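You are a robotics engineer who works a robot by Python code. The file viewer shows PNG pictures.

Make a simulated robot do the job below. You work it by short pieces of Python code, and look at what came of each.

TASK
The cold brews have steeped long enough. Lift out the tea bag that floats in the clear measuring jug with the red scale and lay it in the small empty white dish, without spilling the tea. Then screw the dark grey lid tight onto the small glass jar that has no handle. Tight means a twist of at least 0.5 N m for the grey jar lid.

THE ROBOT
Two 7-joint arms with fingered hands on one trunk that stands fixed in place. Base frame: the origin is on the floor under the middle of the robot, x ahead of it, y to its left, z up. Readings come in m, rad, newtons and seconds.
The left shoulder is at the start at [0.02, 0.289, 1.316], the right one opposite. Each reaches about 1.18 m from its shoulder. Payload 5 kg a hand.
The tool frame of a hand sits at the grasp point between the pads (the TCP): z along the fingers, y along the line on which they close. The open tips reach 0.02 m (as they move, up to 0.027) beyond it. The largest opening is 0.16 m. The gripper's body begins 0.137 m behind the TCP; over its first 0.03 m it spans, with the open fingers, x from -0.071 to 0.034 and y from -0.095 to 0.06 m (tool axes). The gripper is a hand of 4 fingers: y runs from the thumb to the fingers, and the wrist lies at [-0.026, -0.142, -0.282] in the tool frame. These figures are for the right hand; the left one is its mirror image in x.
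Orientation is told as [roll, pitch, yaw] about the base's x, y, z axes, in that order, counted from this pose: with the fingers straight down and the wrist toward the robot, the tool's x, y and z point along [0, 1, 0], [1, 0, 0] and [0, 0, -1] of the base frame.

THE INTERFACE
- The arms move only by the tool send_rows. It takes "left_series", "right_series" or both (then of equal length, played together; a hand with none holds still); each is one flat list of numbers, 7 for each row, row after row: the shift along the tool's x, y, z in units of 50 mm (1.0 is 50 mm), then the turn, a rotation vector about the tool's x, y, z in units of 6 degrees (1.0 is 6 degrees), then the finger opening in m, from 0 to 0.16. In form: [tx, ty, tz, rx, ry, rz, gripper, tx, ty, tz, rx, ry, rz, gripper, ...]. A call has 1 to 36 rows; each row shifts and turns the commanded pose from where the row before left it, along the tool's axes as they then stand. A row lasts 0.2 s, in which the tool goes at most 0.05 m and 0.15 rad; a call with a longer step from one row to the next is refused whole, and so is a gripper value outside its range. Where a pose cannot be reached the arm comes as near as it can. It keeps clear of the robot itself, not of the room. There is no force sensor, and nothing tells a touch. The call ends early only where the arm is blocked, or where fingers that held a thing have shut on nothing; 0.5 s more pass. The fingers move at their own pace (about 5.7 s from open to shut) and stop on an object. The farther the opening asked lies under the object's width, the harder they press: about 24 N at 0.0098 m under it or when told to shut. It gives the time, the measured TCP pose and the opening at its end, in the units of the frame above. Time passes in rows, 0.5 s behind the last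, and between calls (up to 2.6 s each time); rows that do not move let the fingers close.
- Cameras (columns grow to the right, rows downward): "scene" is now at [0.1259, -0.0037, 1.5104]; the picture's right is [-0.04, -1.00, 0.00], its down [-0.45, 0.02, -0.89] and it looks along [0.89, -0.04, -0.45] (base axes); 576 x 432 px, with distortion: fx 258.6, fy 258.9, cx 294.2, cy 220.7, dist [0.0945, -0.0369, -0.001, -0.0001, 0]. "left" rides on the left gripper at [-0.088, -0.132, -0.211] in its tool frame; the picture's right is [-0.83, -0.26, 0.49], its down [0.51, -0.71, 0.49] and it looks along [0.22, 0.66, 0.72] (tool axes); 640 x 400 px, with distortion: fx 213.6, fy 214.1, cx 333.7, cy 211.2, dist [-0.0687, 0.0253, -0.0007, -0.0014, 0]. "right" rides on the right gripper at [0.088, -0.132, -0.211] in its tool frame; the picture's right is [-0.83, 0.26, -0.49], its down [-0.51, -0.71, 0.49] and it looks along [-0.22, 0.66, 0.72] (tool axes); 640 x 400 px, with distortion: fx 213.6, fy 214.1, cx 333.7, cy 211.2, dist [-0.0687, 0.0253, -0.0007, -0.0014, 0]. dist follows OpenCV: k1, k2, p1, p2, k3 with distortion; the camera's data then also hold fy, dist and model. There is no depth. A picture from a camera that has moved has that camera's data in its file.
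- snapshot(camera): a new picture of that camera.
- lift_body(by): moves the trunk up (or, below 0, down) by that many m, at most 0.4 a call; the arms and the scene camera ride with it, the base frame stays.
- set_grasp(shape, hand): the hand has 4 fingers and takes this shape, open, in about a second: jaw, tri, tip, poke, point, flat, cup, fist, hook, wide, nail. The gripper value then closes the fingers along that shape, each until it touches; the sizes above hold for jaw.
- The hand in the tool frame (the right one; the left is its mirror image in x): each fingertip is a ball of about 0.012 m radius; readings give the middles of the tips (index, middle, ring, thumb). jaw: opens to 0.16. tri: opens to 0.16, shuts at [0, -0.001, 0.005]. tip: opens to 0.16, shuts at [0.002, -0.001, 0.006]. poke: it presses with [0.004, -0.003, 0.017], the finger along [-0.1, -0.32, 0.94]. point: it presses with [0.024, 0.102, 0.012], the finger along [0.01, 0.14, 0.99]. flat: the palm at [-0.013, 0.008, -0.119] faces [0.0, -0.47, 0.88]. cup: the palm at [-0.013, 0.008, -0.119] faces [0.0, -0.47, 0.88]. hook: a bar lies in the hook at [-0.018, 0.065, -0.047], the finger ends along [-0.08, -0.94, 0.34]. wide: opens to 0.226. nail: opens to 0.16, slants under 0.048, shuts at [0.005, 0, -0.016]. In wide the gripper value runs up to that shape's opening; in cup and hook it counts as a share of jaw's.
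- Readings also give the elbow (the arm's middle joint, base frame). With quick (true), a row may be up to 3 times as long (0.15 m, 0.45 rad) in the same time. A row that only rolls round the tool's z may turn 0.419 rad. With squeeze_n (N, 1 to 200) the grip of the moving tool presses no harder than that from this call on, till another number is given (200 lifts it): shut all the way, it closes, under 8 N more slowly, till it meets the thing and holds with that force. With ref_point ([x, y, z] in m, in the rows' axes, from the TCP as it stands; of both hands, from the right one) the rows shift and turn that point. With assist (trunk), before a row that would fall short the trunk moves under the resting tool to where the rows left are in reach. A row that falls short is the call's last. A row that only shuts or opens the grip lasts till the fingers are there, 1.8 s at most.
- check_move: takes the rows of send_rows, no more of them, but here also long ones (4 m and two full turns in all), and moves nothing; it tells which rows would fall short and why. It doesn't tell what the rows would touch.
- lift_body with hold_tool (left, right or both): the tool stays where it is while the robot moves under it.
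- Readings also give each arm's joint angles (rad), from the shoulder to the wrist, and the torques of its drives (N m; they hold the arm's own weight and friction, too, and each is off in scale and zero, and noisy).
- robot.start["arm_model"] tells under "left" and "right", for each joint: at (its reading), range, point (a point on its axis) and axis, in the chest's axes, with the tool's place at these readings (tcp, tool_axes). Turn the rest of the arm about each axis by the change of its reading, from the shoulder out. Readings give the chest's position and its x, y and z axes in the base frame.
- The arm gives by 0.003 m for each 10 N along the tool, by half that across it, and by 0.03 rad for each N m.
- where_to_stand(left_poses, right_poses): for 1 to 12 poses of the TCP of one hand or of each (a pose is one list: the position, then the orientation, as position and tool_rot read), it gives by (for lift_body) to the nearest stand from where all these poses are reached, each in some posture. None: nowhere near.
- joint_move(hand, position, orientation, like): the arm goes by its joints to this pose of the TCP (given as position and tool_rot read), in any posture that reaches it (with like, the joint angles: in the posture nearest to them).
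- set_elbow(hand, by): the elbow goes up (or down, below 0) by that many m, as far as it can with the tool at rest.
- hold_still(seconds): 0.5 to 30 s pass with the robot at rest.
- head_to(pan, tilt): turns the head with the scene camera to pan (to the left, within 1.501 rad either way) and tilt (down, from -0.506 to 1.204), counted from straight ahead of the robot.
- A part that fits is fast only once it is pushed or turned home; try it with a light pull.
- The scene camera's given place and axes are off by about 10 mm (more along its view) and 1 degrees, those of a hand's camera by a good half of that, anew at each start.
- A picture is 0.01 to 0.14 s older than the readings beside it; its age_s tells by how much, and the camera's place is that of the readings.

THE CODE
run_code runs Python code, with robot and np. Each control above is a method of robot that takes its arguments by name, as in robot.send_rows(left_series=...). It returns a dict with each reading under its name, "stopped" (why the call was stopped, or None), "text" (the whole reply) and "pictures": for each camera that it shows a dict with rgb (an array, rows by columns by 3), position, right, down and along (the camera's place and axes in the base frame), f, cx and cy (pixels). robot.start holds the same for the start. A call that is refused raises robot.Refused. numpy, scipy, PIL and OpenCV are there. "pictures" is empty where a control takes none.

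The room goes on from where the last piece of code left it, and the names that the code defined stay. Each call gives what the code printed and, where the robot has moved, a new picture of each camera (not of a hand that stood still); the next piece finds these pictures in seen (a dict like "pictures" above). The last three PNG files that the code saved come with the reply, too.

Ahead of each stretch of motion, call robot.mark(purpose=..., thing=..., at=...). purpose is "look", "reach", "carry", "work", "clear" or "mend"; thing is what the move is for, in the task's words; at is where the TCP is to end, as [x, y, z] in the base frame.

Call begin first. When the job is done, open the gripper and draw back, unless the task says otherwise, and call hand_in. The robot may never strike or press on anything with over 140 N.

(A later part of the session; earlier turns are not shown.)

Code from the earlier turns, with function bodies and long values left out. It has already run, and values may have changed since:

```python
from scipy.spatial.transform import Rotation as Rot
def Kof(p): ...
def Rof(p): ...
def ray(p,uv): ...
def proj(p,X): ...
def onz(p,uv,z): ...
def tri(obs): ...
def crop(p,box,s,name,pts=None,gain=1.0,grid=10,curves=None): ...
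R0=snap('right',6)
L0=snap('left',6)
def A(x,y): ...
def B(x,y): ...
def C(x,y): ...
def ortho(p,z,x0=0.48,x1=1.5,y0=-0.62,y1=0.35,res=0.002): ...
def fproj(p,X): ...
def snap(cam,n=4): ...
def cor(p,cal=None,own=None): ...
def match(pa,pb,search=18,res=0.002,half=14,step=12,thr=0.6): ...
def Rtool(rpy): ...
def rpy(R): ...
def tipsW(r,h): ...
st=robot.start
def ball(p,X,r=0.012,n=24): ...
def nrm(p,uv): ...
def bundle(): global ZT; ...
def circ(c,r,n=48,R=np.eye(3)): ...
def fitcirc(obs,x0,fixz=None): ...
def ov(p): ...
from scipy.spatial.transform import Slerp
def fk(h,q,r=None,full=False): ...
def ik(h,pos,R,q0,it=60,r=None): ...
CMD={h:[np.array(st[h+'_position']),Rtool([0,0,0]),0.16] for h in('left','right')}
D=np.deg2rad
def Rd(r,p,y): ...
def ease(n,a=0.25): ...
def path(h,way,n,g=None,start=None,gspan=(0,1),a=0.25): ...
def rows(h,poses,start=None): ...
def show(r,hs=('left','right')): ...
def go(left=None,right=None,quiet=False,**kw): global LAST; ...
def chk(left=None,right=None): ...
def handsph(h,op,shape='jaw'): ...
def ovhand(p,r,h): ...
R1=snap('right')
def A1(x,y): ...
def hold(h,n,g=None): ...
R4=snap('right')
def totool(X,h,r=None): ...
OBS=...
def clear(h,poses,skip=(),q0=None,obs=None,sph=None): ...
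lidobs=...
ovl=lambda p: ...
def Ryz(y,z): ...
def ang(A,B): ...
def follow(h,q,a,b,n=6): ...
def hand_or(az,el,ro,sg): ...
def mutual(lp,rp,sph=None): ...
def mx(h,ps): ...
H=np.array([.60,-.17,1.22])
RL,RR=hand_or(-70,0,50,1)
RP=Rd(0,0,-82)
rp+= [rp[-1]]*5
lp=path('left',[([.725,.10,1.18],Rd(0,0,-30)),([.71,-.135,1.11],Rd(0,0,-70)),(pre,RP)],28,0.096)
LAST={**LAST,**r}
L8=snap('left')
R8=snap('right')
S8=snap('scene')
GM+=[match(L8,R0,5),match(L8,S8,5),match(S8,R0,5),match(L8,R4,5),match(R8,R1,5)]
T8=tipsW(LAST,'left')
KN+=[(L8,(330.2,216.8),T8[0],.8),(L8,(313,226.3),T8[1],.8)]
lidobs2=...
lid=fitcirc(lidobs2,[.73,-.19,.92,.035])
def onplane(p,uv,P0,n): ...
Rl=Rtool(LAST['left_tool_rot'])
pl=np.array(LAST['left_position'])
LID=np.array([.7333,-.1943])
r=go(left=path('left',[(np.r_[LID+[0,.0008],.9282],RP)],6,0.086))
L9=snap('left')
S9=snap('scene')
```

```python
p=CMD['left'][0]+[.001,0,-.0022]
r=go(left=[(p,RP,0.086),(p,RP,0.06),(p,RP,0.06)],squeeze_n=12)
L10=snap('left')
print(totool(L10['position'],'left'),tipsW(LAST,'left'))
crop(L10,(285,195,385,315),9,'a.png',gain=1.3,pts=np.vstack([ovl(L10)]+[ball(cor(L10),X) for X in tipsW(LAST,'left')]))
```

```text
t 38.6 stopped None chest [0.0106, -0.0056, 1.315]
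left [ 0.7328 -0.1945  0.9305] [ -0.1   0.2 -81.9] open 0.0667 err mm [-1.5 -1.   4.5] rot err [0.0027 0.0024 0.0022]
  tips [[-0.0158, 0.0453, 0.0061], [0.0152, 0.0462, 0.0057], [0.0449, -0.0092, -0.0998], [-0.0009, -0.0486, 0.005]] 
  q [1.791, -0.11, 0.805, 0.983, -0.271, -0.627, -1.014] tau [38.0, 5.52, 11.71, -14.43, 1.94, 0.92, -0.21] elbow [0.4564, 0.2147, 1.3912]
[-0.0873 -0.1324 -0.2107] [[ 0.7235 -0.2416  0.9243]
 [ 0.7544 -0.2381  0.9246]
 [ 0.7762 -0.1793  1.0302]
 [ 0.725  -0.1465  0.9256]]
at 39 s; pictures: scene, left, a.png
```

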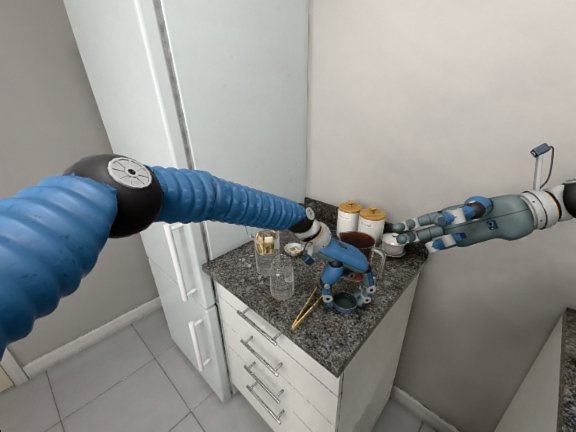

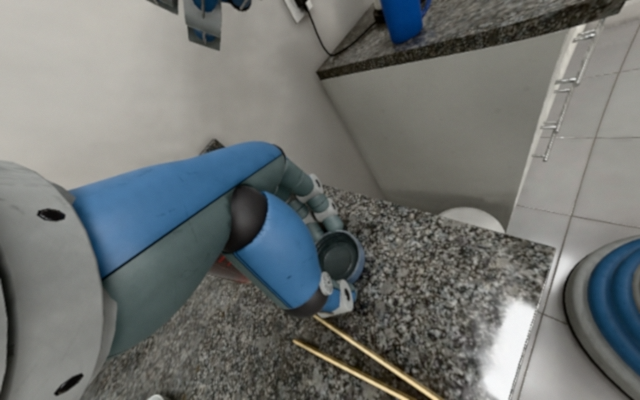

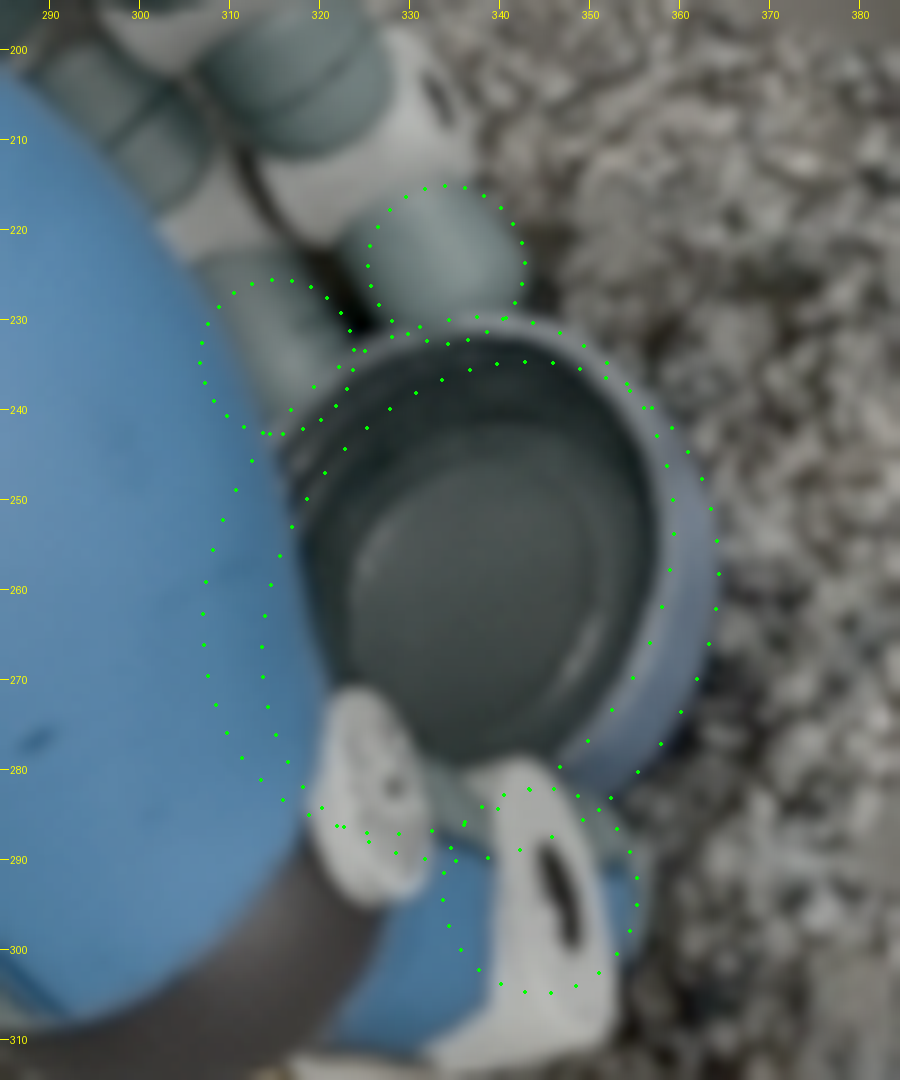

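```python
robot.mark(purpose='carry',thing='dark grey lid',at=list(H))
r=go(left=path('left',[(np.r_[LID+[-.008,.002],.975],RP)],5,0.06))
L11=snap('left');S11=snap('scene')
crop(L11,(285,195,385,315),8,'a.png',gain=1.3)
crop(S11,(305,255,390,320),13,'b.png',gain=1.3)
print(np.abs(L11['rgb'][235:280,325:360].astype(int)-L10['rgb'][235:280,325:360]).mean())
slL=Slerp([0,1],Rot.from_matrix([RP,RL]))
lp=path('left',[([.675,-.18,1.085],slL(.3).as_matrix()),(H,RL)],20,0.06)
clear('left',lp);print(mutual(lp,hold('right',20)),mx('left',lp));chk(lp)
```

```text
t 40.1 stopped None chest [0.0109, -0.0055, 1.315]
left [ 0.725  -0.193   0.9772] [ -0.2  -0.1 -81.9] open 0.0668 err mm [-0.3 -0.7  2.2] rot err [-0.0014  0.0028  0.0012]
  tips [[-0.0158, 0.0453, 0.0061], [0.0152, 0.0462, 0.0057], [0.0452, -0.0072, -0.1029], [-0.0009, -0.0486, 0.005]] 
  q [1.88, -0.087, 0.812, 1.065, -0.258, -0.628, -0.979] tau [40.0, 7.81, 14.91, -17.63, 2.66, 1.37, -0.05] elbow [0.4486, 0.2268, 1.4289]
5.488465608465608
{'jug': (0.031, 0, 22), 'top': (0.051, 0, 20)} [ 0.34  0.2   2.42  2.02 -0.67  0.13 -1.29]
[0.094 0.091 0.086 0.082 0.076 0.074 0.075 0.075 0.08  0.082 0.086 0.093
 0.1   0.107 0.115 0.124 0.13  0.135 0.138 0.14 ] (np.float64(0.021723228954956507), np.float64(0.12370587643277507))
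every row is in reach
left fingertips at the last pose, as now bent (base frame): [[0.616, -0.172, 1.266], [0.639, -0.163, 1.247], [0.591, -0.065, 1.187], [0.571, -0.187, 1.185]]
at 40 s; pictures: scene, left, a.png, b.png
```

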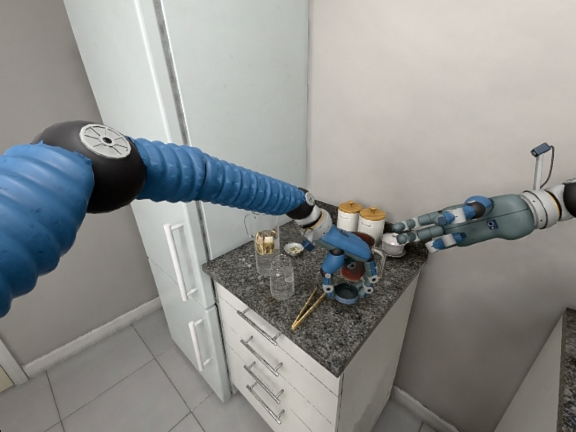

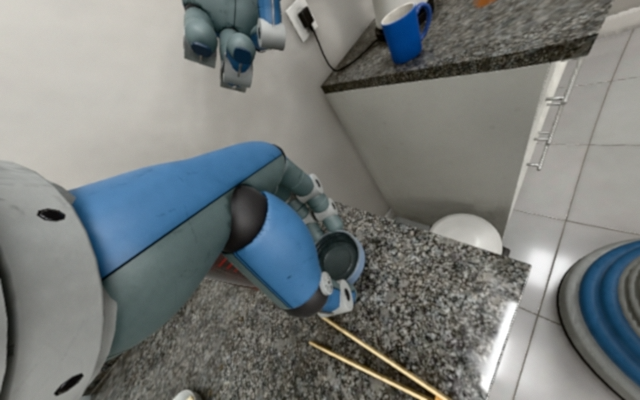

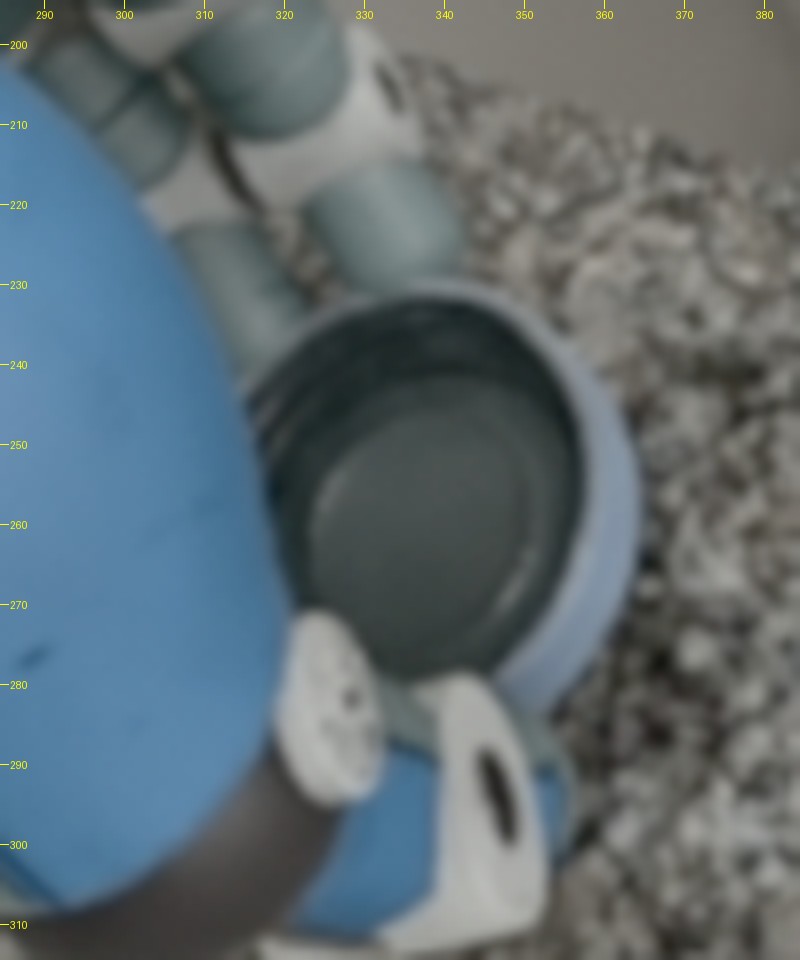

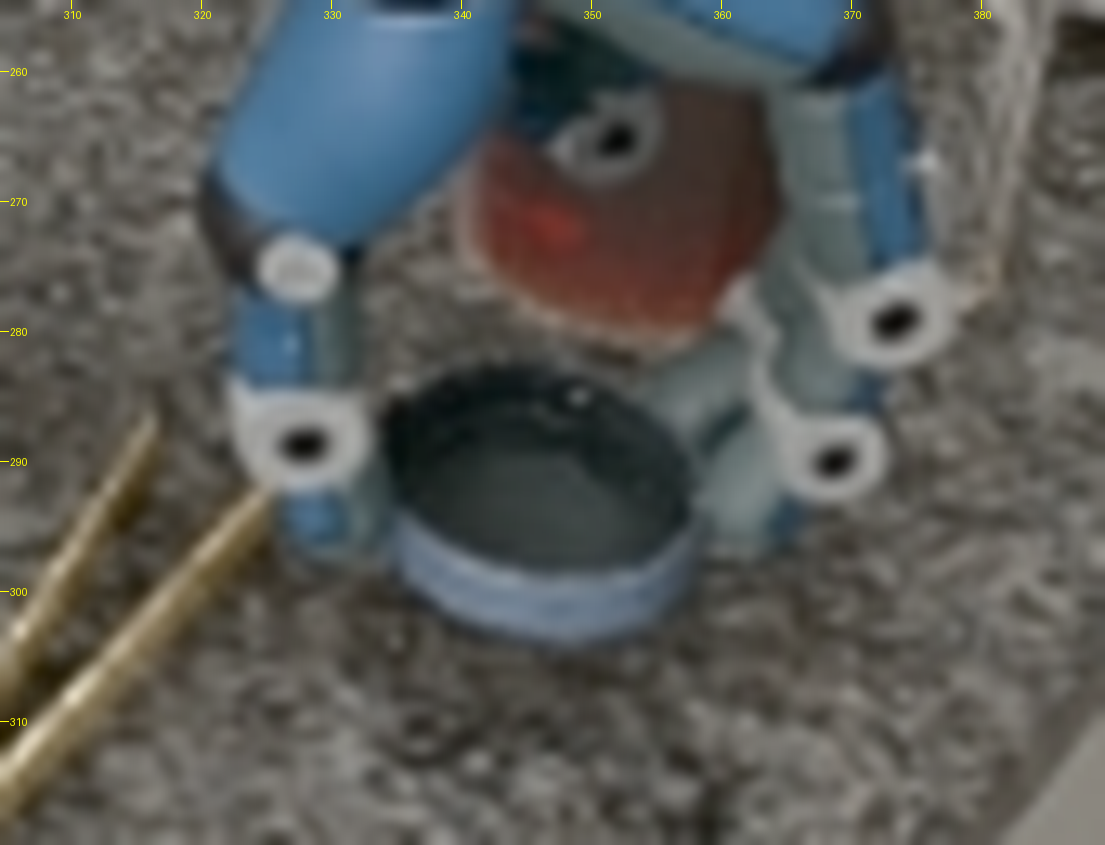

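```python
rp=hold('right',13)+path('right',[(H+RL[:,2]*.06,RR)],11,0.094);lp2=lp+[lp[-1]]*4
print(mutual(lp2,rp))
r=go(lp2,rp)
L12=snap('left');R12=snap('right');S12=snap('scene');st12=dict(LAST)
def lidpts(p,R,z0=.003,z1=.019,c=(0,0),r=.037,n=40): return np.vstack([circ(p+R@np.array([*c,z]),r,n,R) for z in(z0,z1)])
def pose(h,r=None): r=r or LAST;return np.array(r[h+'_position']),Rtool(r[h+'_tool_rot'])
X=lidpts(*pose('left'))
crop(L12,(285,195,395,315),8,'a.png',gain=1.3,pts=fproj(cor(L12),X))
crop(R12,(270,200,390,330),8,'b.png',gain=1.3,pts=fproj(cor(R12),X))
crop(S12,(310,190,440,280),9,'c.png',gain=1.3,pts=fproj(cor(S12),X))
print(totool(L12['position'],'left'),totool(R12['position'],'right'))
```

```text
[0.094 0.091 0.086 0.082 0.076 0.074 0.075 0.075 0.08  0.082 0.086 0.093
 0.1   0.104 0.103 0.1   0.094 0.087 0.079 0.069 0.057 0.047 0.039 0.036]
t 45.7 stopped None chest [0.0086, -0.0026, 1.3151]
left [ 0.5986 -0.171   1.2217] [-89.8 -49.8  20.2] open 0.0667 err mm [-1.4 -1.   1.7] rot err [0.0014 0.0033 0.0068]
  tips [[-0.0158, 0.0453, 0.0061], [0.0152, 0.0462, 0.0057], [0.0452, -0.0072, -0.1029], [-0.0009, -0.0486, 0.005]] 
  q [0.419, 0.272, 2.318, 2.042, -0.979, 0.237, -0.922] tau [22.39, -11.06, 9.81, 28.85, -0.47, -0.49, -0.41] elbow [0.2192, 0.3838, 0.9267]
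right [ 0.6175 -0.2257  1.2212] [90.2 40.2 20.1] open 0.0942 err mm [-3.   0.7  1.2] rot err [ 0.002   0.0038 -0.0008]
  tips [[0.0157, 0.0589, 0.0058], [-0.0157, 0.0583, 0.0058], [-0.0458, -0.0108, -0.0865], [-0.0005, -0.0599, 0.0058]] 
  q [2.351, 0.946, 0.405, 1.707, 0.281, -0.895, 0.248] tau [41.09, -18.31, 21.65, -8.83, 3.78, -1.54, -0.52] elbow [0.2384, -0.6443, 1.4856]
[-0.0881 -0.1317 -0.2122] [ 0.0877 -0.1318 -0.2122]
at 46 s; pictures: scene, right, left, a.png, b.png, c.png
```

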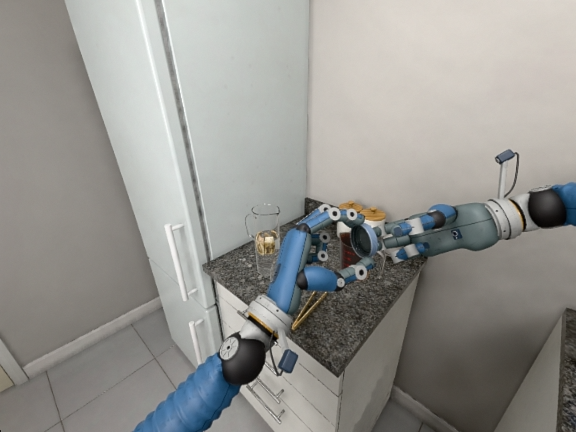

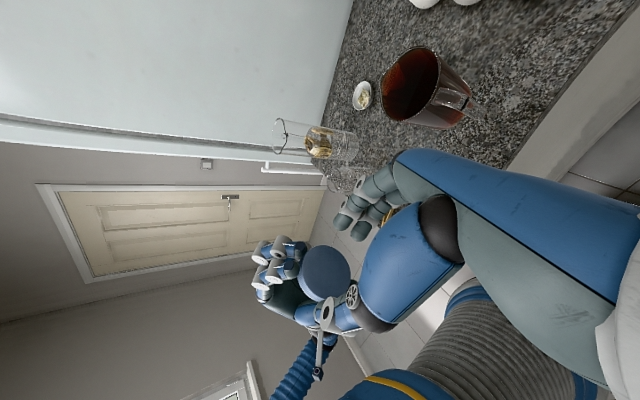

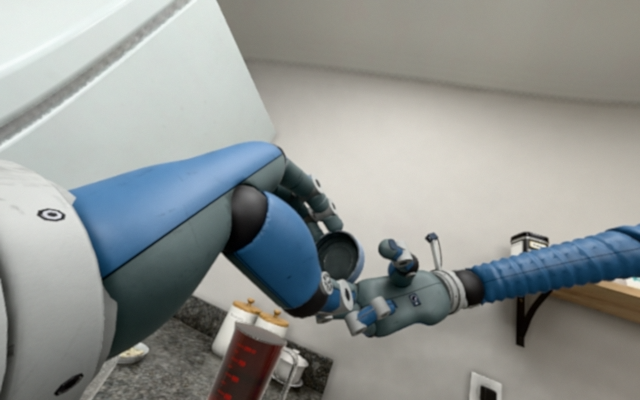

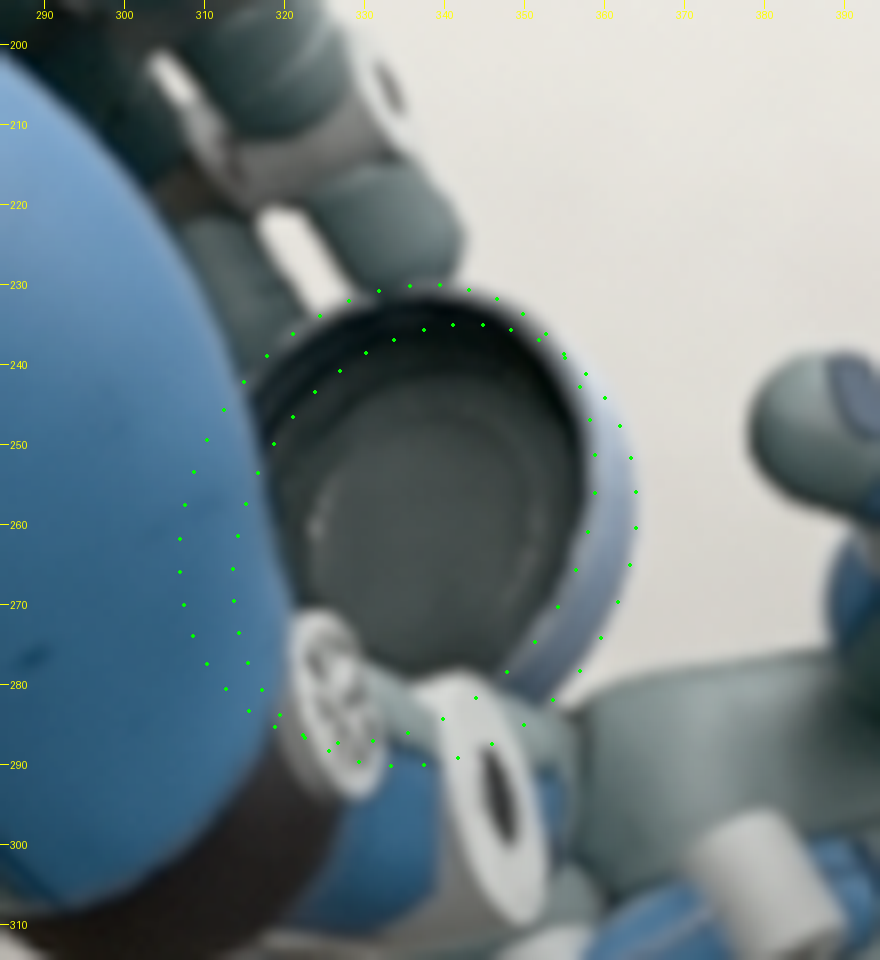

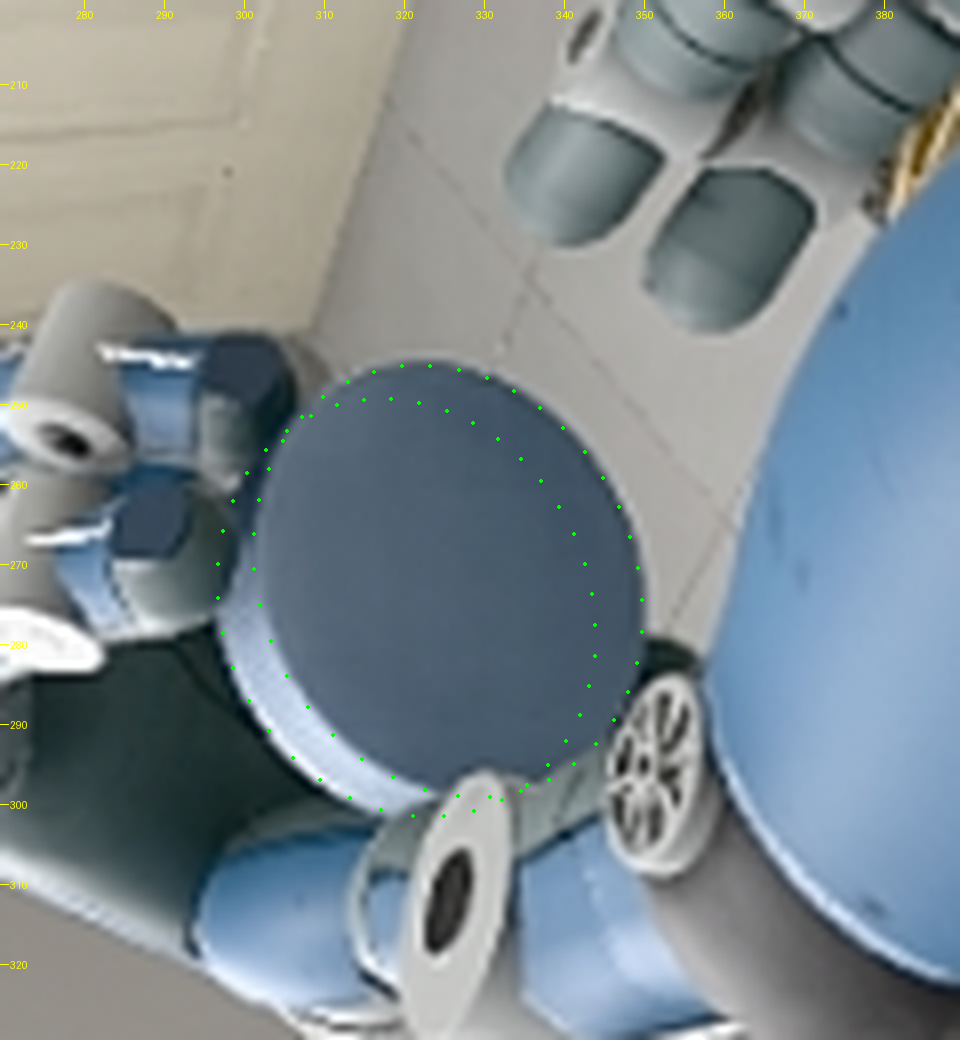

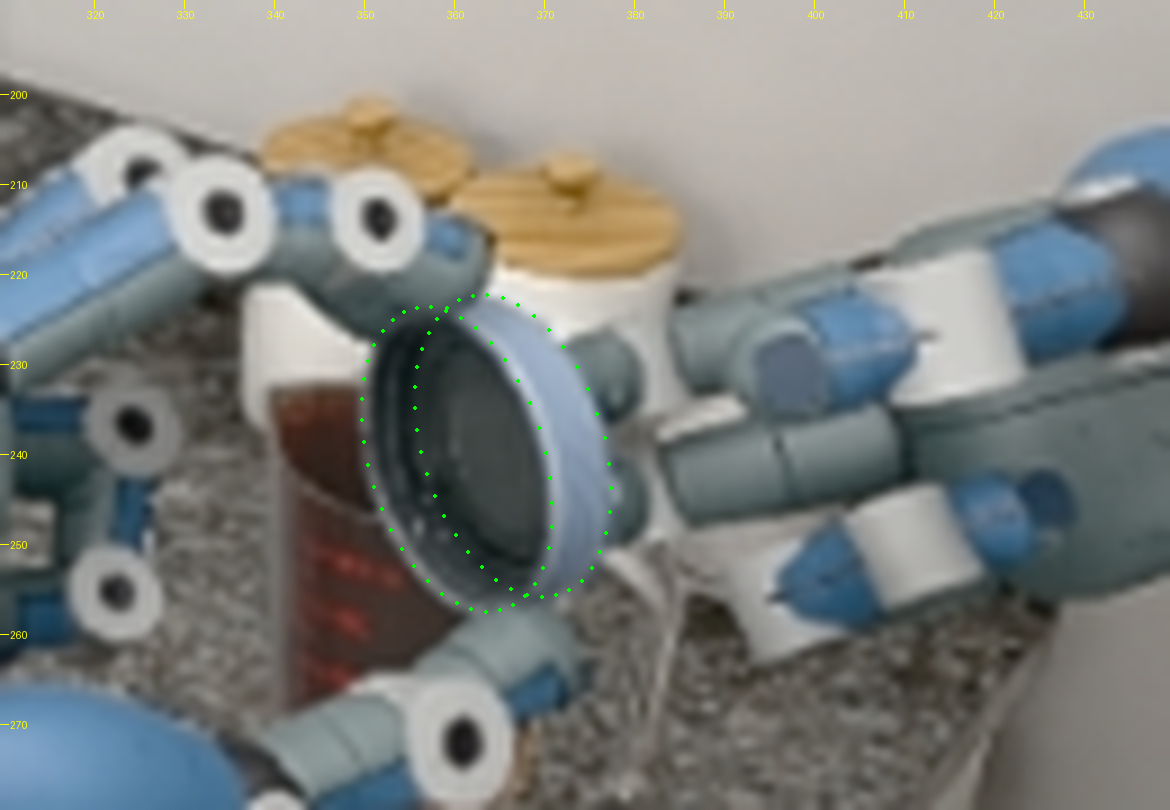

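```python
pl,Rl=pose('left');pr,Rr=pose('right')
want=pl+Rl@np.array([0,0,.0165]);d=want-pr;print(d@Rr)
robot.mark(purpose='reach',thing='dark grey lid, taken over by its top to turn it over',at=list(want))
r=go(right=path('right',[(CMD['right'][0]+d,RR)],6,0.086),squeeze_n=12)
pl,Rl=pose('left');print(totool(pl+Rl@np.array([0,0,.011]),'right'))
R13=snap('right');S13=snap('scene');X=lidpts(pl,Rl)
crop(R13,(280,200,400,330),8,'b.png',gain=1.3,pts=fproj(cor(R13),X))
crop(S13,(310,190,440,280),9,'c.png',gain=1.3)
```

```text
[0.0009 0.0006 0.0414]
t 47.2 stopped None chest [0.0086, -0.0022, 1.3151]
right [ 0.6046 -0.1861  1.2224] [90.1 40.  20.1] open 0.086 err mm [-2.8  1.   1.9] rot err [0.0006 0.0011 0.0012]
  tips [[0.0149, 0.0549, 0.0063], [-0.0154, 0.055, 0.0059], [-0.0458, -0.0108, -0.0865], [-0.0001, -0.0561, 0.0049]] 
  q [2.356, 0.93, 0.426, 1.792, 0.305, -0.805, 0.243] tau [41.77, -15.94, 21.41, -8.77, 3.56, -1.46, -0.44] elbow [0.2405, -0.6367, 1.4904]
[-0.0008  0.0001  0.0055]
at 47 s; pictures: scene, right, b.png, c.png
```

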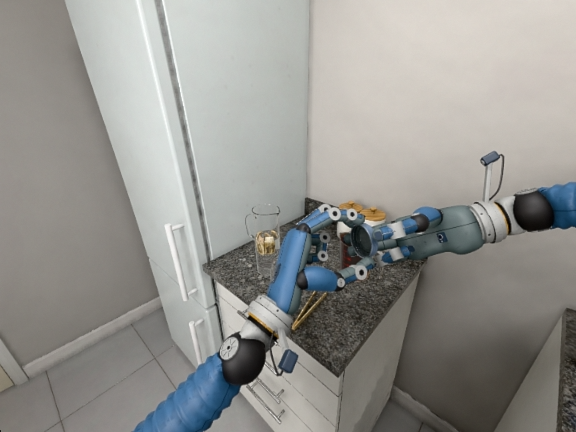

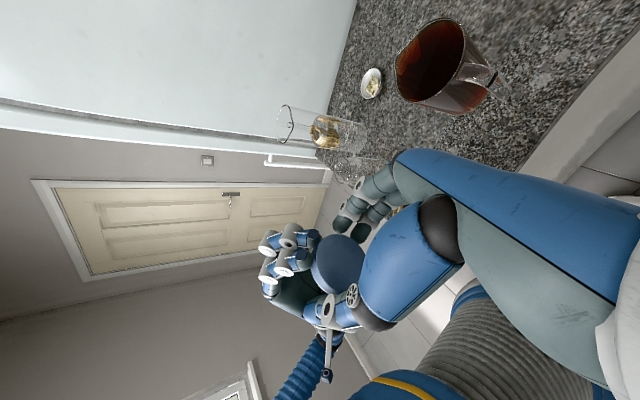

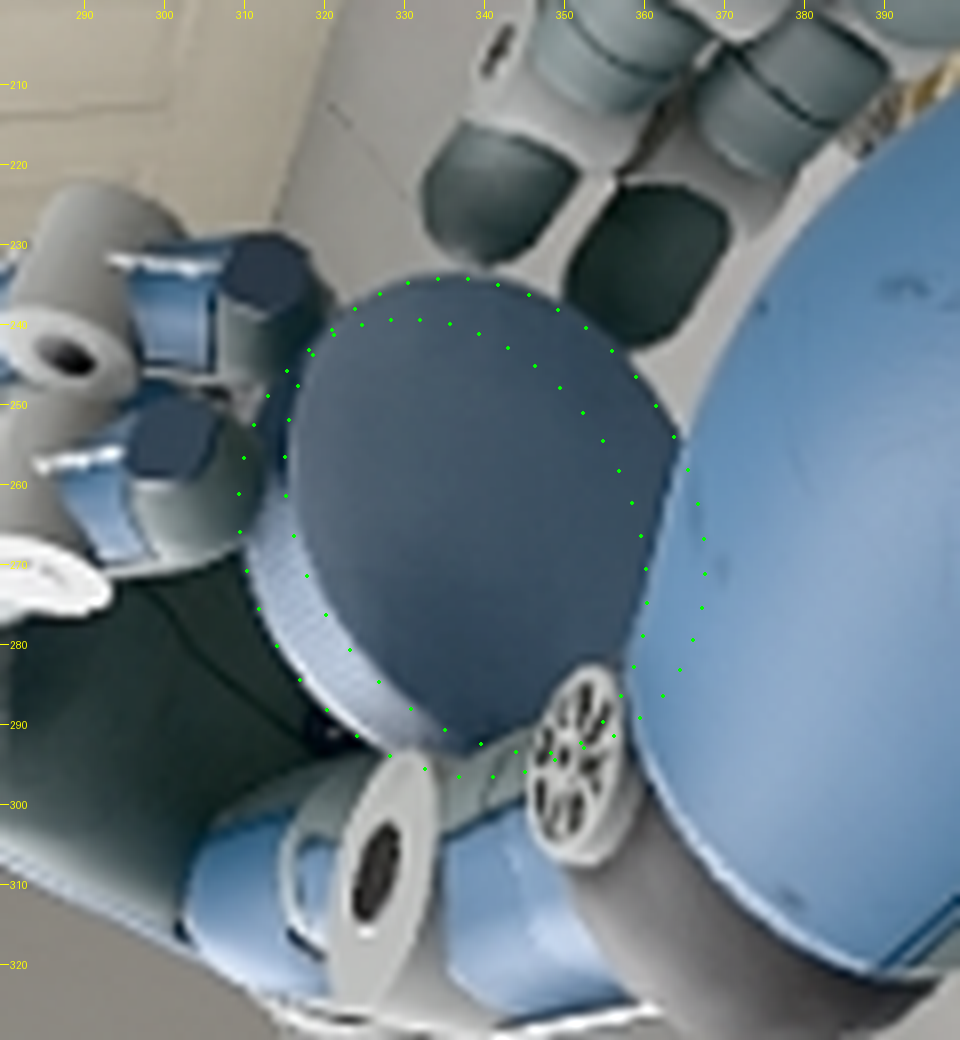

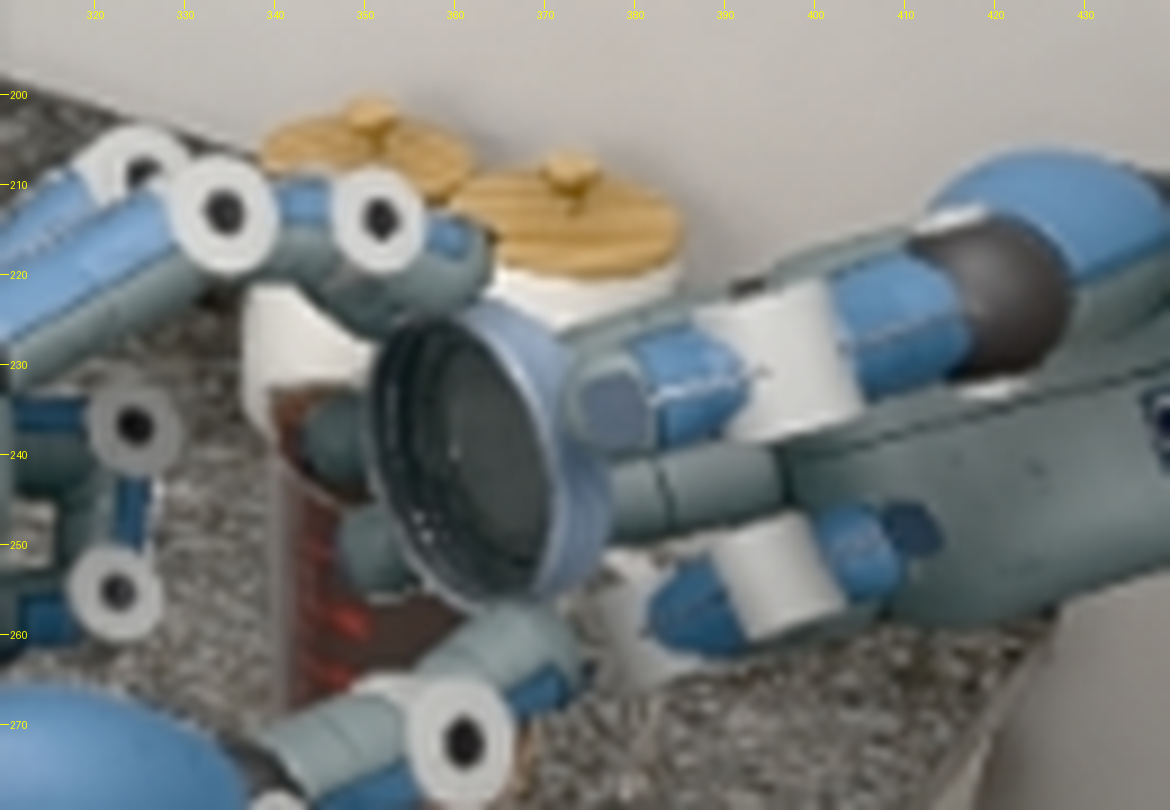

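```python
r=go(right=hold('right',2,0.058),squeeze_n=14)
show(LAST,['left'])
R14=snap('right');S14=snap('scene')
crop(R14,(280,200,400,330),8,'b.png',gain=1.3)
crop(S14,(310,190,440,280),9,'c.png',gain=1.3)
```

```text
t 48.9 stopped None chest [0.0086, -0.0023, 1.3151]
right [ 0.6044 -0.1864  1.2226] [90.1 40.2 20.2] open 0.0672 err mm [-3.   0.7  2.1] rot err [0.0003 0.0042 0.0025]
  tips [[0.0149, 0.0446, 0.0061], [-0.0159, 0.0458, 0.0065], [-0.0453, -0.0091, -0.1009], [0.0001, -0.0479, 0.0053]] 
  q [2.358, 0.93, 0.426, 1.792, 0.305, -0.806, 0.244] tau [40.85, -17.44, 21.16, -8.61, 3.31, -1.3, -0.48] elbow [0.2405, -0.6367, 1.4904]
t 48.9 stopped None chest [0.0086, -0.0023, 1.3151]
left [ 0.5985 -0.1709  1.2217] [-89.8 -49.8  20.1] open 0.0653 err mm [-1.5 -0.9  1.7] rot err [0.0014 0.0033 0.0048]
  tips [[-0.0149, 0.0448, 0.0073], [0.0152, 0.0462, 0.0057], [0.0452, -0.0072, -0.1029], [-0.0009, -0.0486, 0.005]] 
  q [0.419, 0.272, 2.318, 2.042, -0.979, 0.236, -0.922] tau [22.18, -11.63, 10.52, 28.67, -0.69, -0.66, -0.24] elbow [0.2192, 0.3838, 0.9267]
at 49 s; pictures: scene, right, b.png, c.png
```

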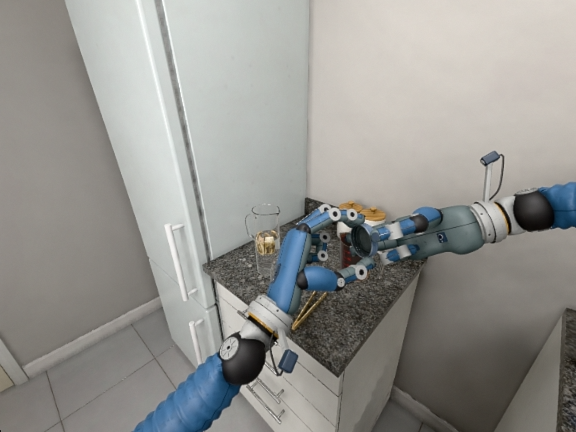

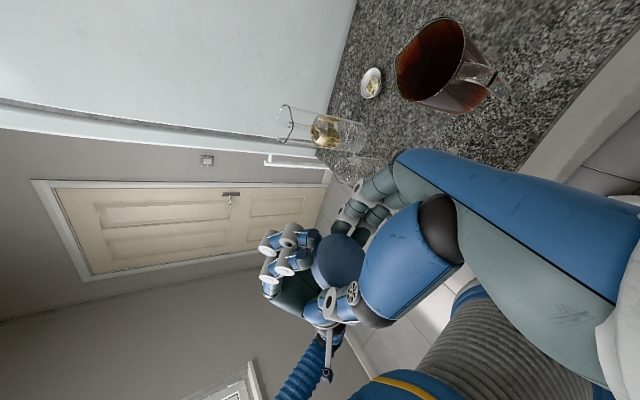

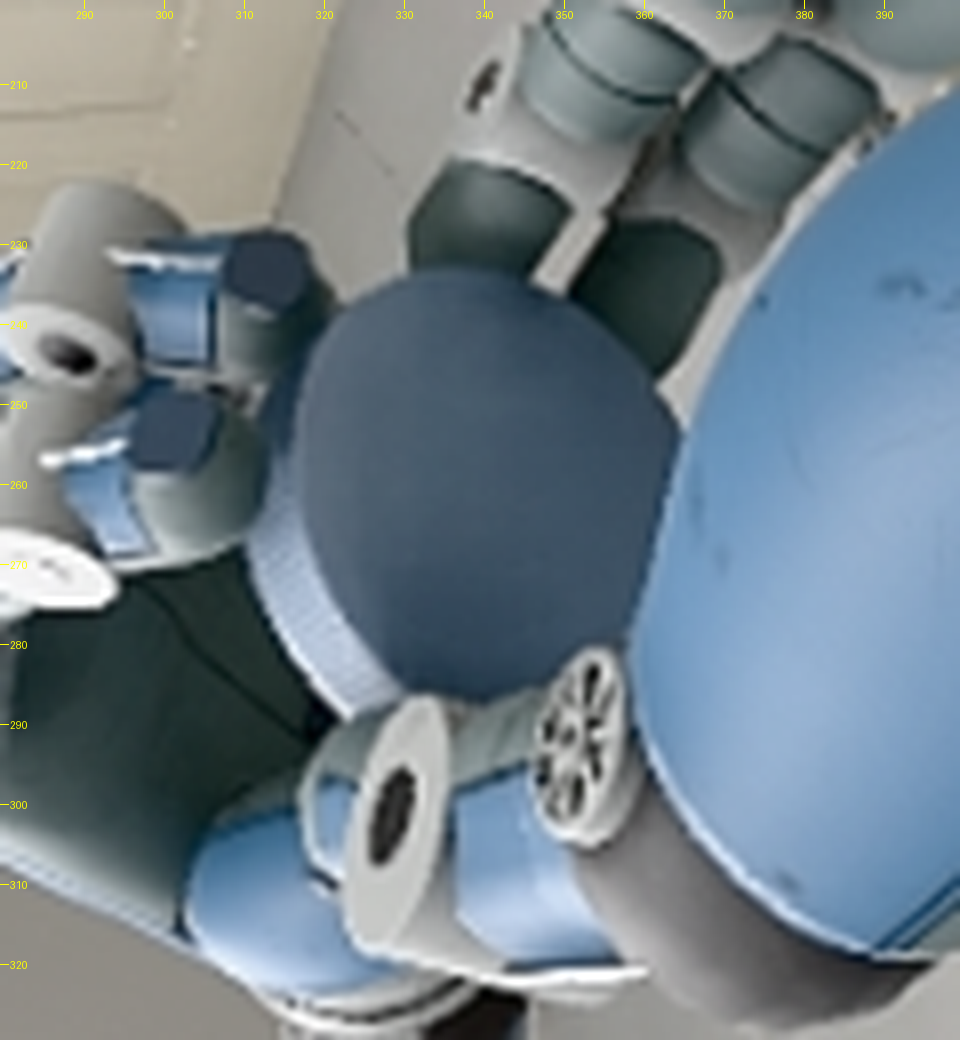

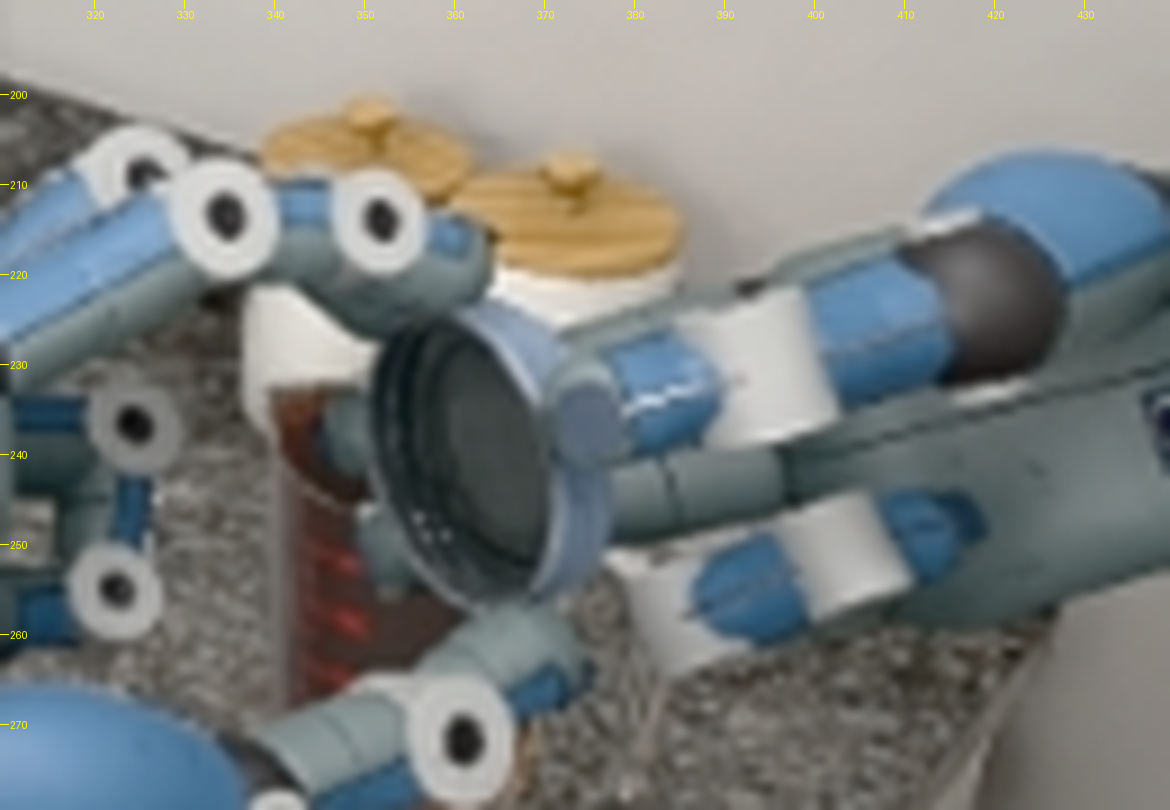

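```python
def trisph(h,op):
    op=max(op,.067)
    ax=np.array([0,.6,.8]);w=np.array([-.026,-.142,-.282]);S=[]
    S+=[(w,.05),(w+ax*.055,.045),(w+ax*.10,.048),(w+ax*.14,.036),(np.array([.09,-.138,-.218]),.022),(np.array([.05,-.125,-.225]),.012)]
    for x in(.012,-.018,-.048): S+=[(np.array([x,-.03,-.155]),.024),(np.array([x,.01,-.135]),.022),(np.array([x,.045,-.115]),.02)]
    y=op/2+.013
    S+=[(np.array([.015,y,.006]),.0125),(np.array([.015,y+.012,-.015]),.016),(np.array([.015,y*.75+.033,-.045]),.017),(np.array([.013,y*.37+.04,-.08]),.016)]
    S+=[(np.array([-.015,y,.006]),.0125),(np.array([-.016,y+.017,-.013]),.016),(np.array([-.017,y*.75+.044,-.048]),.017),(np.array([-.018,y*.37+.046,-.082]),.016)]
    S+=[(np.array([-.046,.03,-.07]),.017),(np.array([-.046,-.003,-.068]),.016),(np.array([-.046,.04,-.095]),.016)]
    S+=[(np.array([0,-y,.005]),.0135),(np.array([0,-y-.006,-.025]),.019),(np.array([.005,-y*.55-.036,-.075]),.02),(np.array([.008,-y*.3-.035,-.11]),.026)]
    C_=np.array([s[0] for s in S]);r=np.array([s[1] for s in S])
    if h=='left':C_[:,0]*=-1
    return C_,r
handsph=trisph
JAR=np.array([.792,-.0008]);JAR2=JAR+[-.031,-.012]
RH=hand_or(-35,-18,0,1)[0];gL=np.r_[JAR,.964]-RH[:,2]*.0055
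hd=np.array([np.cos(D(-35)),np.sin(D(-35)),0])
preL=gL-hd*.07+[0,0,.012]
lp=hold('left',1,0.1)
lp+=path('left',[(H-RL[:,2]*.05,RL),([.60,.0,1.11],Slerp([0,1],Rot.from_matrix([RL,RH]))(.55).as_matrix()),(preL-hd*.05+[0,0,.02],RH),(preL,RH)],23,0.108,start=lp[-1])
Y0=100
overR=np.r_[JAR2,1.12]
slR=Slerp([0,1],Rot.from_matrix([RR,Rd(0,0,Y0)]));print(ang(RR,Rd(0,0,Y0)))
rp=hold('right',7)+path('right',[([.69,-.14,1.19],slR(.6).as_matrix()),(overR,Rd(0,0,Y0))],22)
lp+=[lp[-1]]*(len(rp)-len(lp))
q=clear('left',lp);clear('left',[(gL,RH,.108),(gL,RH,.075)],q0=q);qq=clear('right',rp)
print(mutual(lp,rp),mx('left',lp),mx('right',rp));chk(lp,rp)
O2=dict(OBS);O2.pop('jar')
sw=[(np.r_[JAR2,1.041],Rd(0,0,y),.088) for y in range(Y0,-81,-10)]
clear('right',sw,q0=qq,obs=O2);gL2=gL+np.r_[JAR2-JAR,0]
print(mutual([(gL2,RH,.075)]*len(sw),sw))
chk([lp[6],lp[15],lp[-1],(gL2,RH,.075)]+[(gL2,RH,.075)]*len(sw),[rp[6],rp[15],rp[-1],rp[-1]]+sw)
```

```text
138.59037789072914
{'jar': (0.041, 28, 15), 'top': (0.039, 28, 19)} [ 0.2   0.16  2.49  1.98 -0.65  1.06 -0.92]
{'jar': (-0.003, 1, 26), 'pitcher': (0.029, 0, 15), 'top': (0.016, 0, 23)} [ 0.3   0.07  2.48  1.78 -0.68  1.01 -0.88]
{} [ 1.92  0.16  0.94  0.87 -0.29 -1.22 -1.37]
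[0.032 0.036 0.04  0.049 0.061 0.075 0.088 0.1   0.11  0.119 0.131 0.147
 0.165 0.179 0.19  0.198 0.203 0.203 0.199 0.19  0.178 0.166 0.155 0.143
 0.133 0.126 0.121 0.114 0.111] (np.float64(0.026004795479142175), np.float64(0.106209753220585)) (np.float64(0.02160661111306754), np.float64(0.15433979312439078))
every row is in reach
left fingertips at the last pose, as now bent (base frame): [[0.764, 0.071, 0.991], [0.756, 0.078, 0.963], [0.633, 0.099, 0.968], [0.705, -0.001, 0.978]]
right fingertips at the last pose, as now bent (base frame): [[0.737, 0.029, 1.116], [0.767, 0.036, 1.116], [0.805, -0.013, 1.223], [0.768, -0.06, 1.117]]
{'pitcher': (0.022, 7, 21), 'pspout': (0.034, 8, 21)} [ 2.02 -0.38  0.48  0.89 -0.86 -1.49  2.22]
[0.018 0.02  0.019 0.018 0.02  0.022 0.024 0.028 0.029 0.026 0.026 0.028
 0.03  0.034 0.037 0.03  0.025 0.023 0.022]
every row is in reach
left fingertips at the last pose, as now bent (base frame): [[0.79, 0.019, 0.979], [0.782, 0.026, 0.951], [0.659, 0.047, 0.956], [0.731, -0.053, 0.966]]
right fingertips at the last pose, as now bent (base frame): [[0.782, -0.054, 1.037], [0.752, -0.061, 1.037], [0.713, -0.012, 1.144], [0.751, 0.035, 1.038]]
at 49 s; pictures: scene
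```

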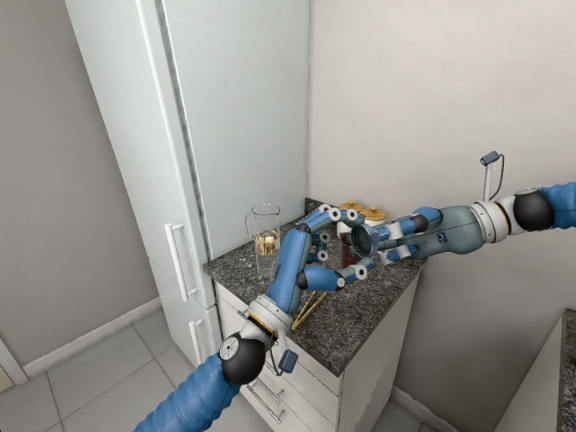

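```python
gL=np.r_[JAR,.962]-RH[:,2]*.0055
lp=hold('left',1,0.1)
lp+=path('left',[(H-RL[:,2]*.05,RL),([.60,.0,1.11],Slerp([0,1],Rot.from_matrix([RL,RH]))(.55).as_matrix()),(preL-hd*.05+[0,0,.02],RH),(preL,RH)],28,0.108,start=lp[-1])
rp=hold('right',7)+path('right',[([.69,-.14,1.19],slR(.6).as_matrix()),(overR,Rd(0,0,Y0))],24)
lp+=[lp[-1]]*(len(rp)-len(lp));print(mutual(lp,rp),mx('right',rp))
robot.mark(purpose='clear',thing='dark grey lid, left hand lets go',at=list(H))
r=go(left=lp[:1])
if r['right_opening']>0.062 and r['left_opening']>0.09:
    robot.mark(purpose='carry',thing='dark grey lid to the small glass jar, left hand to the jar',at=list(overR))
    r=go(lp[1:],rp[1:])
L15=snap('left');R15=snap('right');S15=snap('scene');st15=dict(LAST)
def jarpts(c): return np.vstack([circ([*c,1.0415],.031),circ([*c,.912],.038),circ([*c,1.0],.038)])
X=np.vstack([lidpts(*pose('right'),-.0025,.0135),jarpts(JAR)])
crop(L15,(280,60,500,330),5,'a.png',gain=1.3,pts=fproj(cor(L15),X))
crop(R15,(250,200,390,340),8,'b.png',gain=1.3,pts=fproj(cor(R15),X))
crop(S15,(230,200,340,320),9,'c.png',gain=1.3,pts=fproj(cor(S15),X))
```

```text
[0.032 0.036 0.038 0.043 0.052 0.063 0.074 0.084 0.093 0.102 0.107 0.114
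 0.123 0.134 0.146 0.16  0.175 0.187 0.19  0.19  0.187 0.182 0.173 0.163
 0.151 0.139 0.13  0.124 0.12  0.113 0.111] (np.float64(0.019963867383957386), np.float64(0.1423953210852499))
t 50.2 stopped None chest [0.0086, -0.0023, 1.3151]
left [ 0.5985 -0.1709  1.2219] [-89.8 -49.8  20.2] open 0.1006 err mm [-1.5 -0.9  1.9] rot err [0.0014 0.0033 0.0068]
  tips [[-0.0153, 0.0614, 0.0067], [0.0152, 0.062, 0.0071], [0.0453, -0.0113, -0.0883], [0.0001, -0.065, 0.0047]] 
  q [0.419, 0.272, 2.318, 2.042, -0.979, 0.237, -0.922] tau [22.36, -10.98, 10.31, 28.06, -0.55, -0.56, -0.34] elbow [0.2192, 0.3838, 0.9267]
t 57.7 stopped None chest [0.0112, 0.0002, 1.3149]
left [0.7291 0.0392 0.9791] [-72.    0.2  55. ] open 0.1094 err mm [-1.3 -3.2  1.4] rot err [-0.0027  0.0014  0.0001]
  tips [[-0.0144, 0.0661, 0.0057], [0.0152, 0.066, 0.0062], [0.0455, -0.0108, -0.0872], [0.0006, -0.0677, 0.0044]] 
  q [0.45, 0.396, 2.161, 2.014, -0.583, 1.297, -0.606] tau [23.72, -4.36, 12.0, 25.94, -4.39, -1.52, -0.55] elbow [0.2206, 0.4352, 0.9403]
right [ 0.7593 -0.0142  1.1209] [ 0.1  0.1 99.8] open 0.0672 err mm [-1.7 -1.4  0.9] rot err [-0.0012  0.0008 -0.0033]
  tips [[0.0158, 0.0447, 0.0059], [-0.0159, 0.0458, 0.0065], [-0.0465, -0.0072, -0.1029], [-0.0005, -0.0474, 0.0055]] 
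  q [1.96, 0.192, 0.935, 0.948, -0.29, -1.182, -1.361] tau [59.49, 1.76, 17.6, -13.76, 3.74, 0.53, 0.16] elbow [0.4373, -0.3457, 1.4662]
at 58 s; pictures: scene, right, left, a.png, b.png, c.png
```

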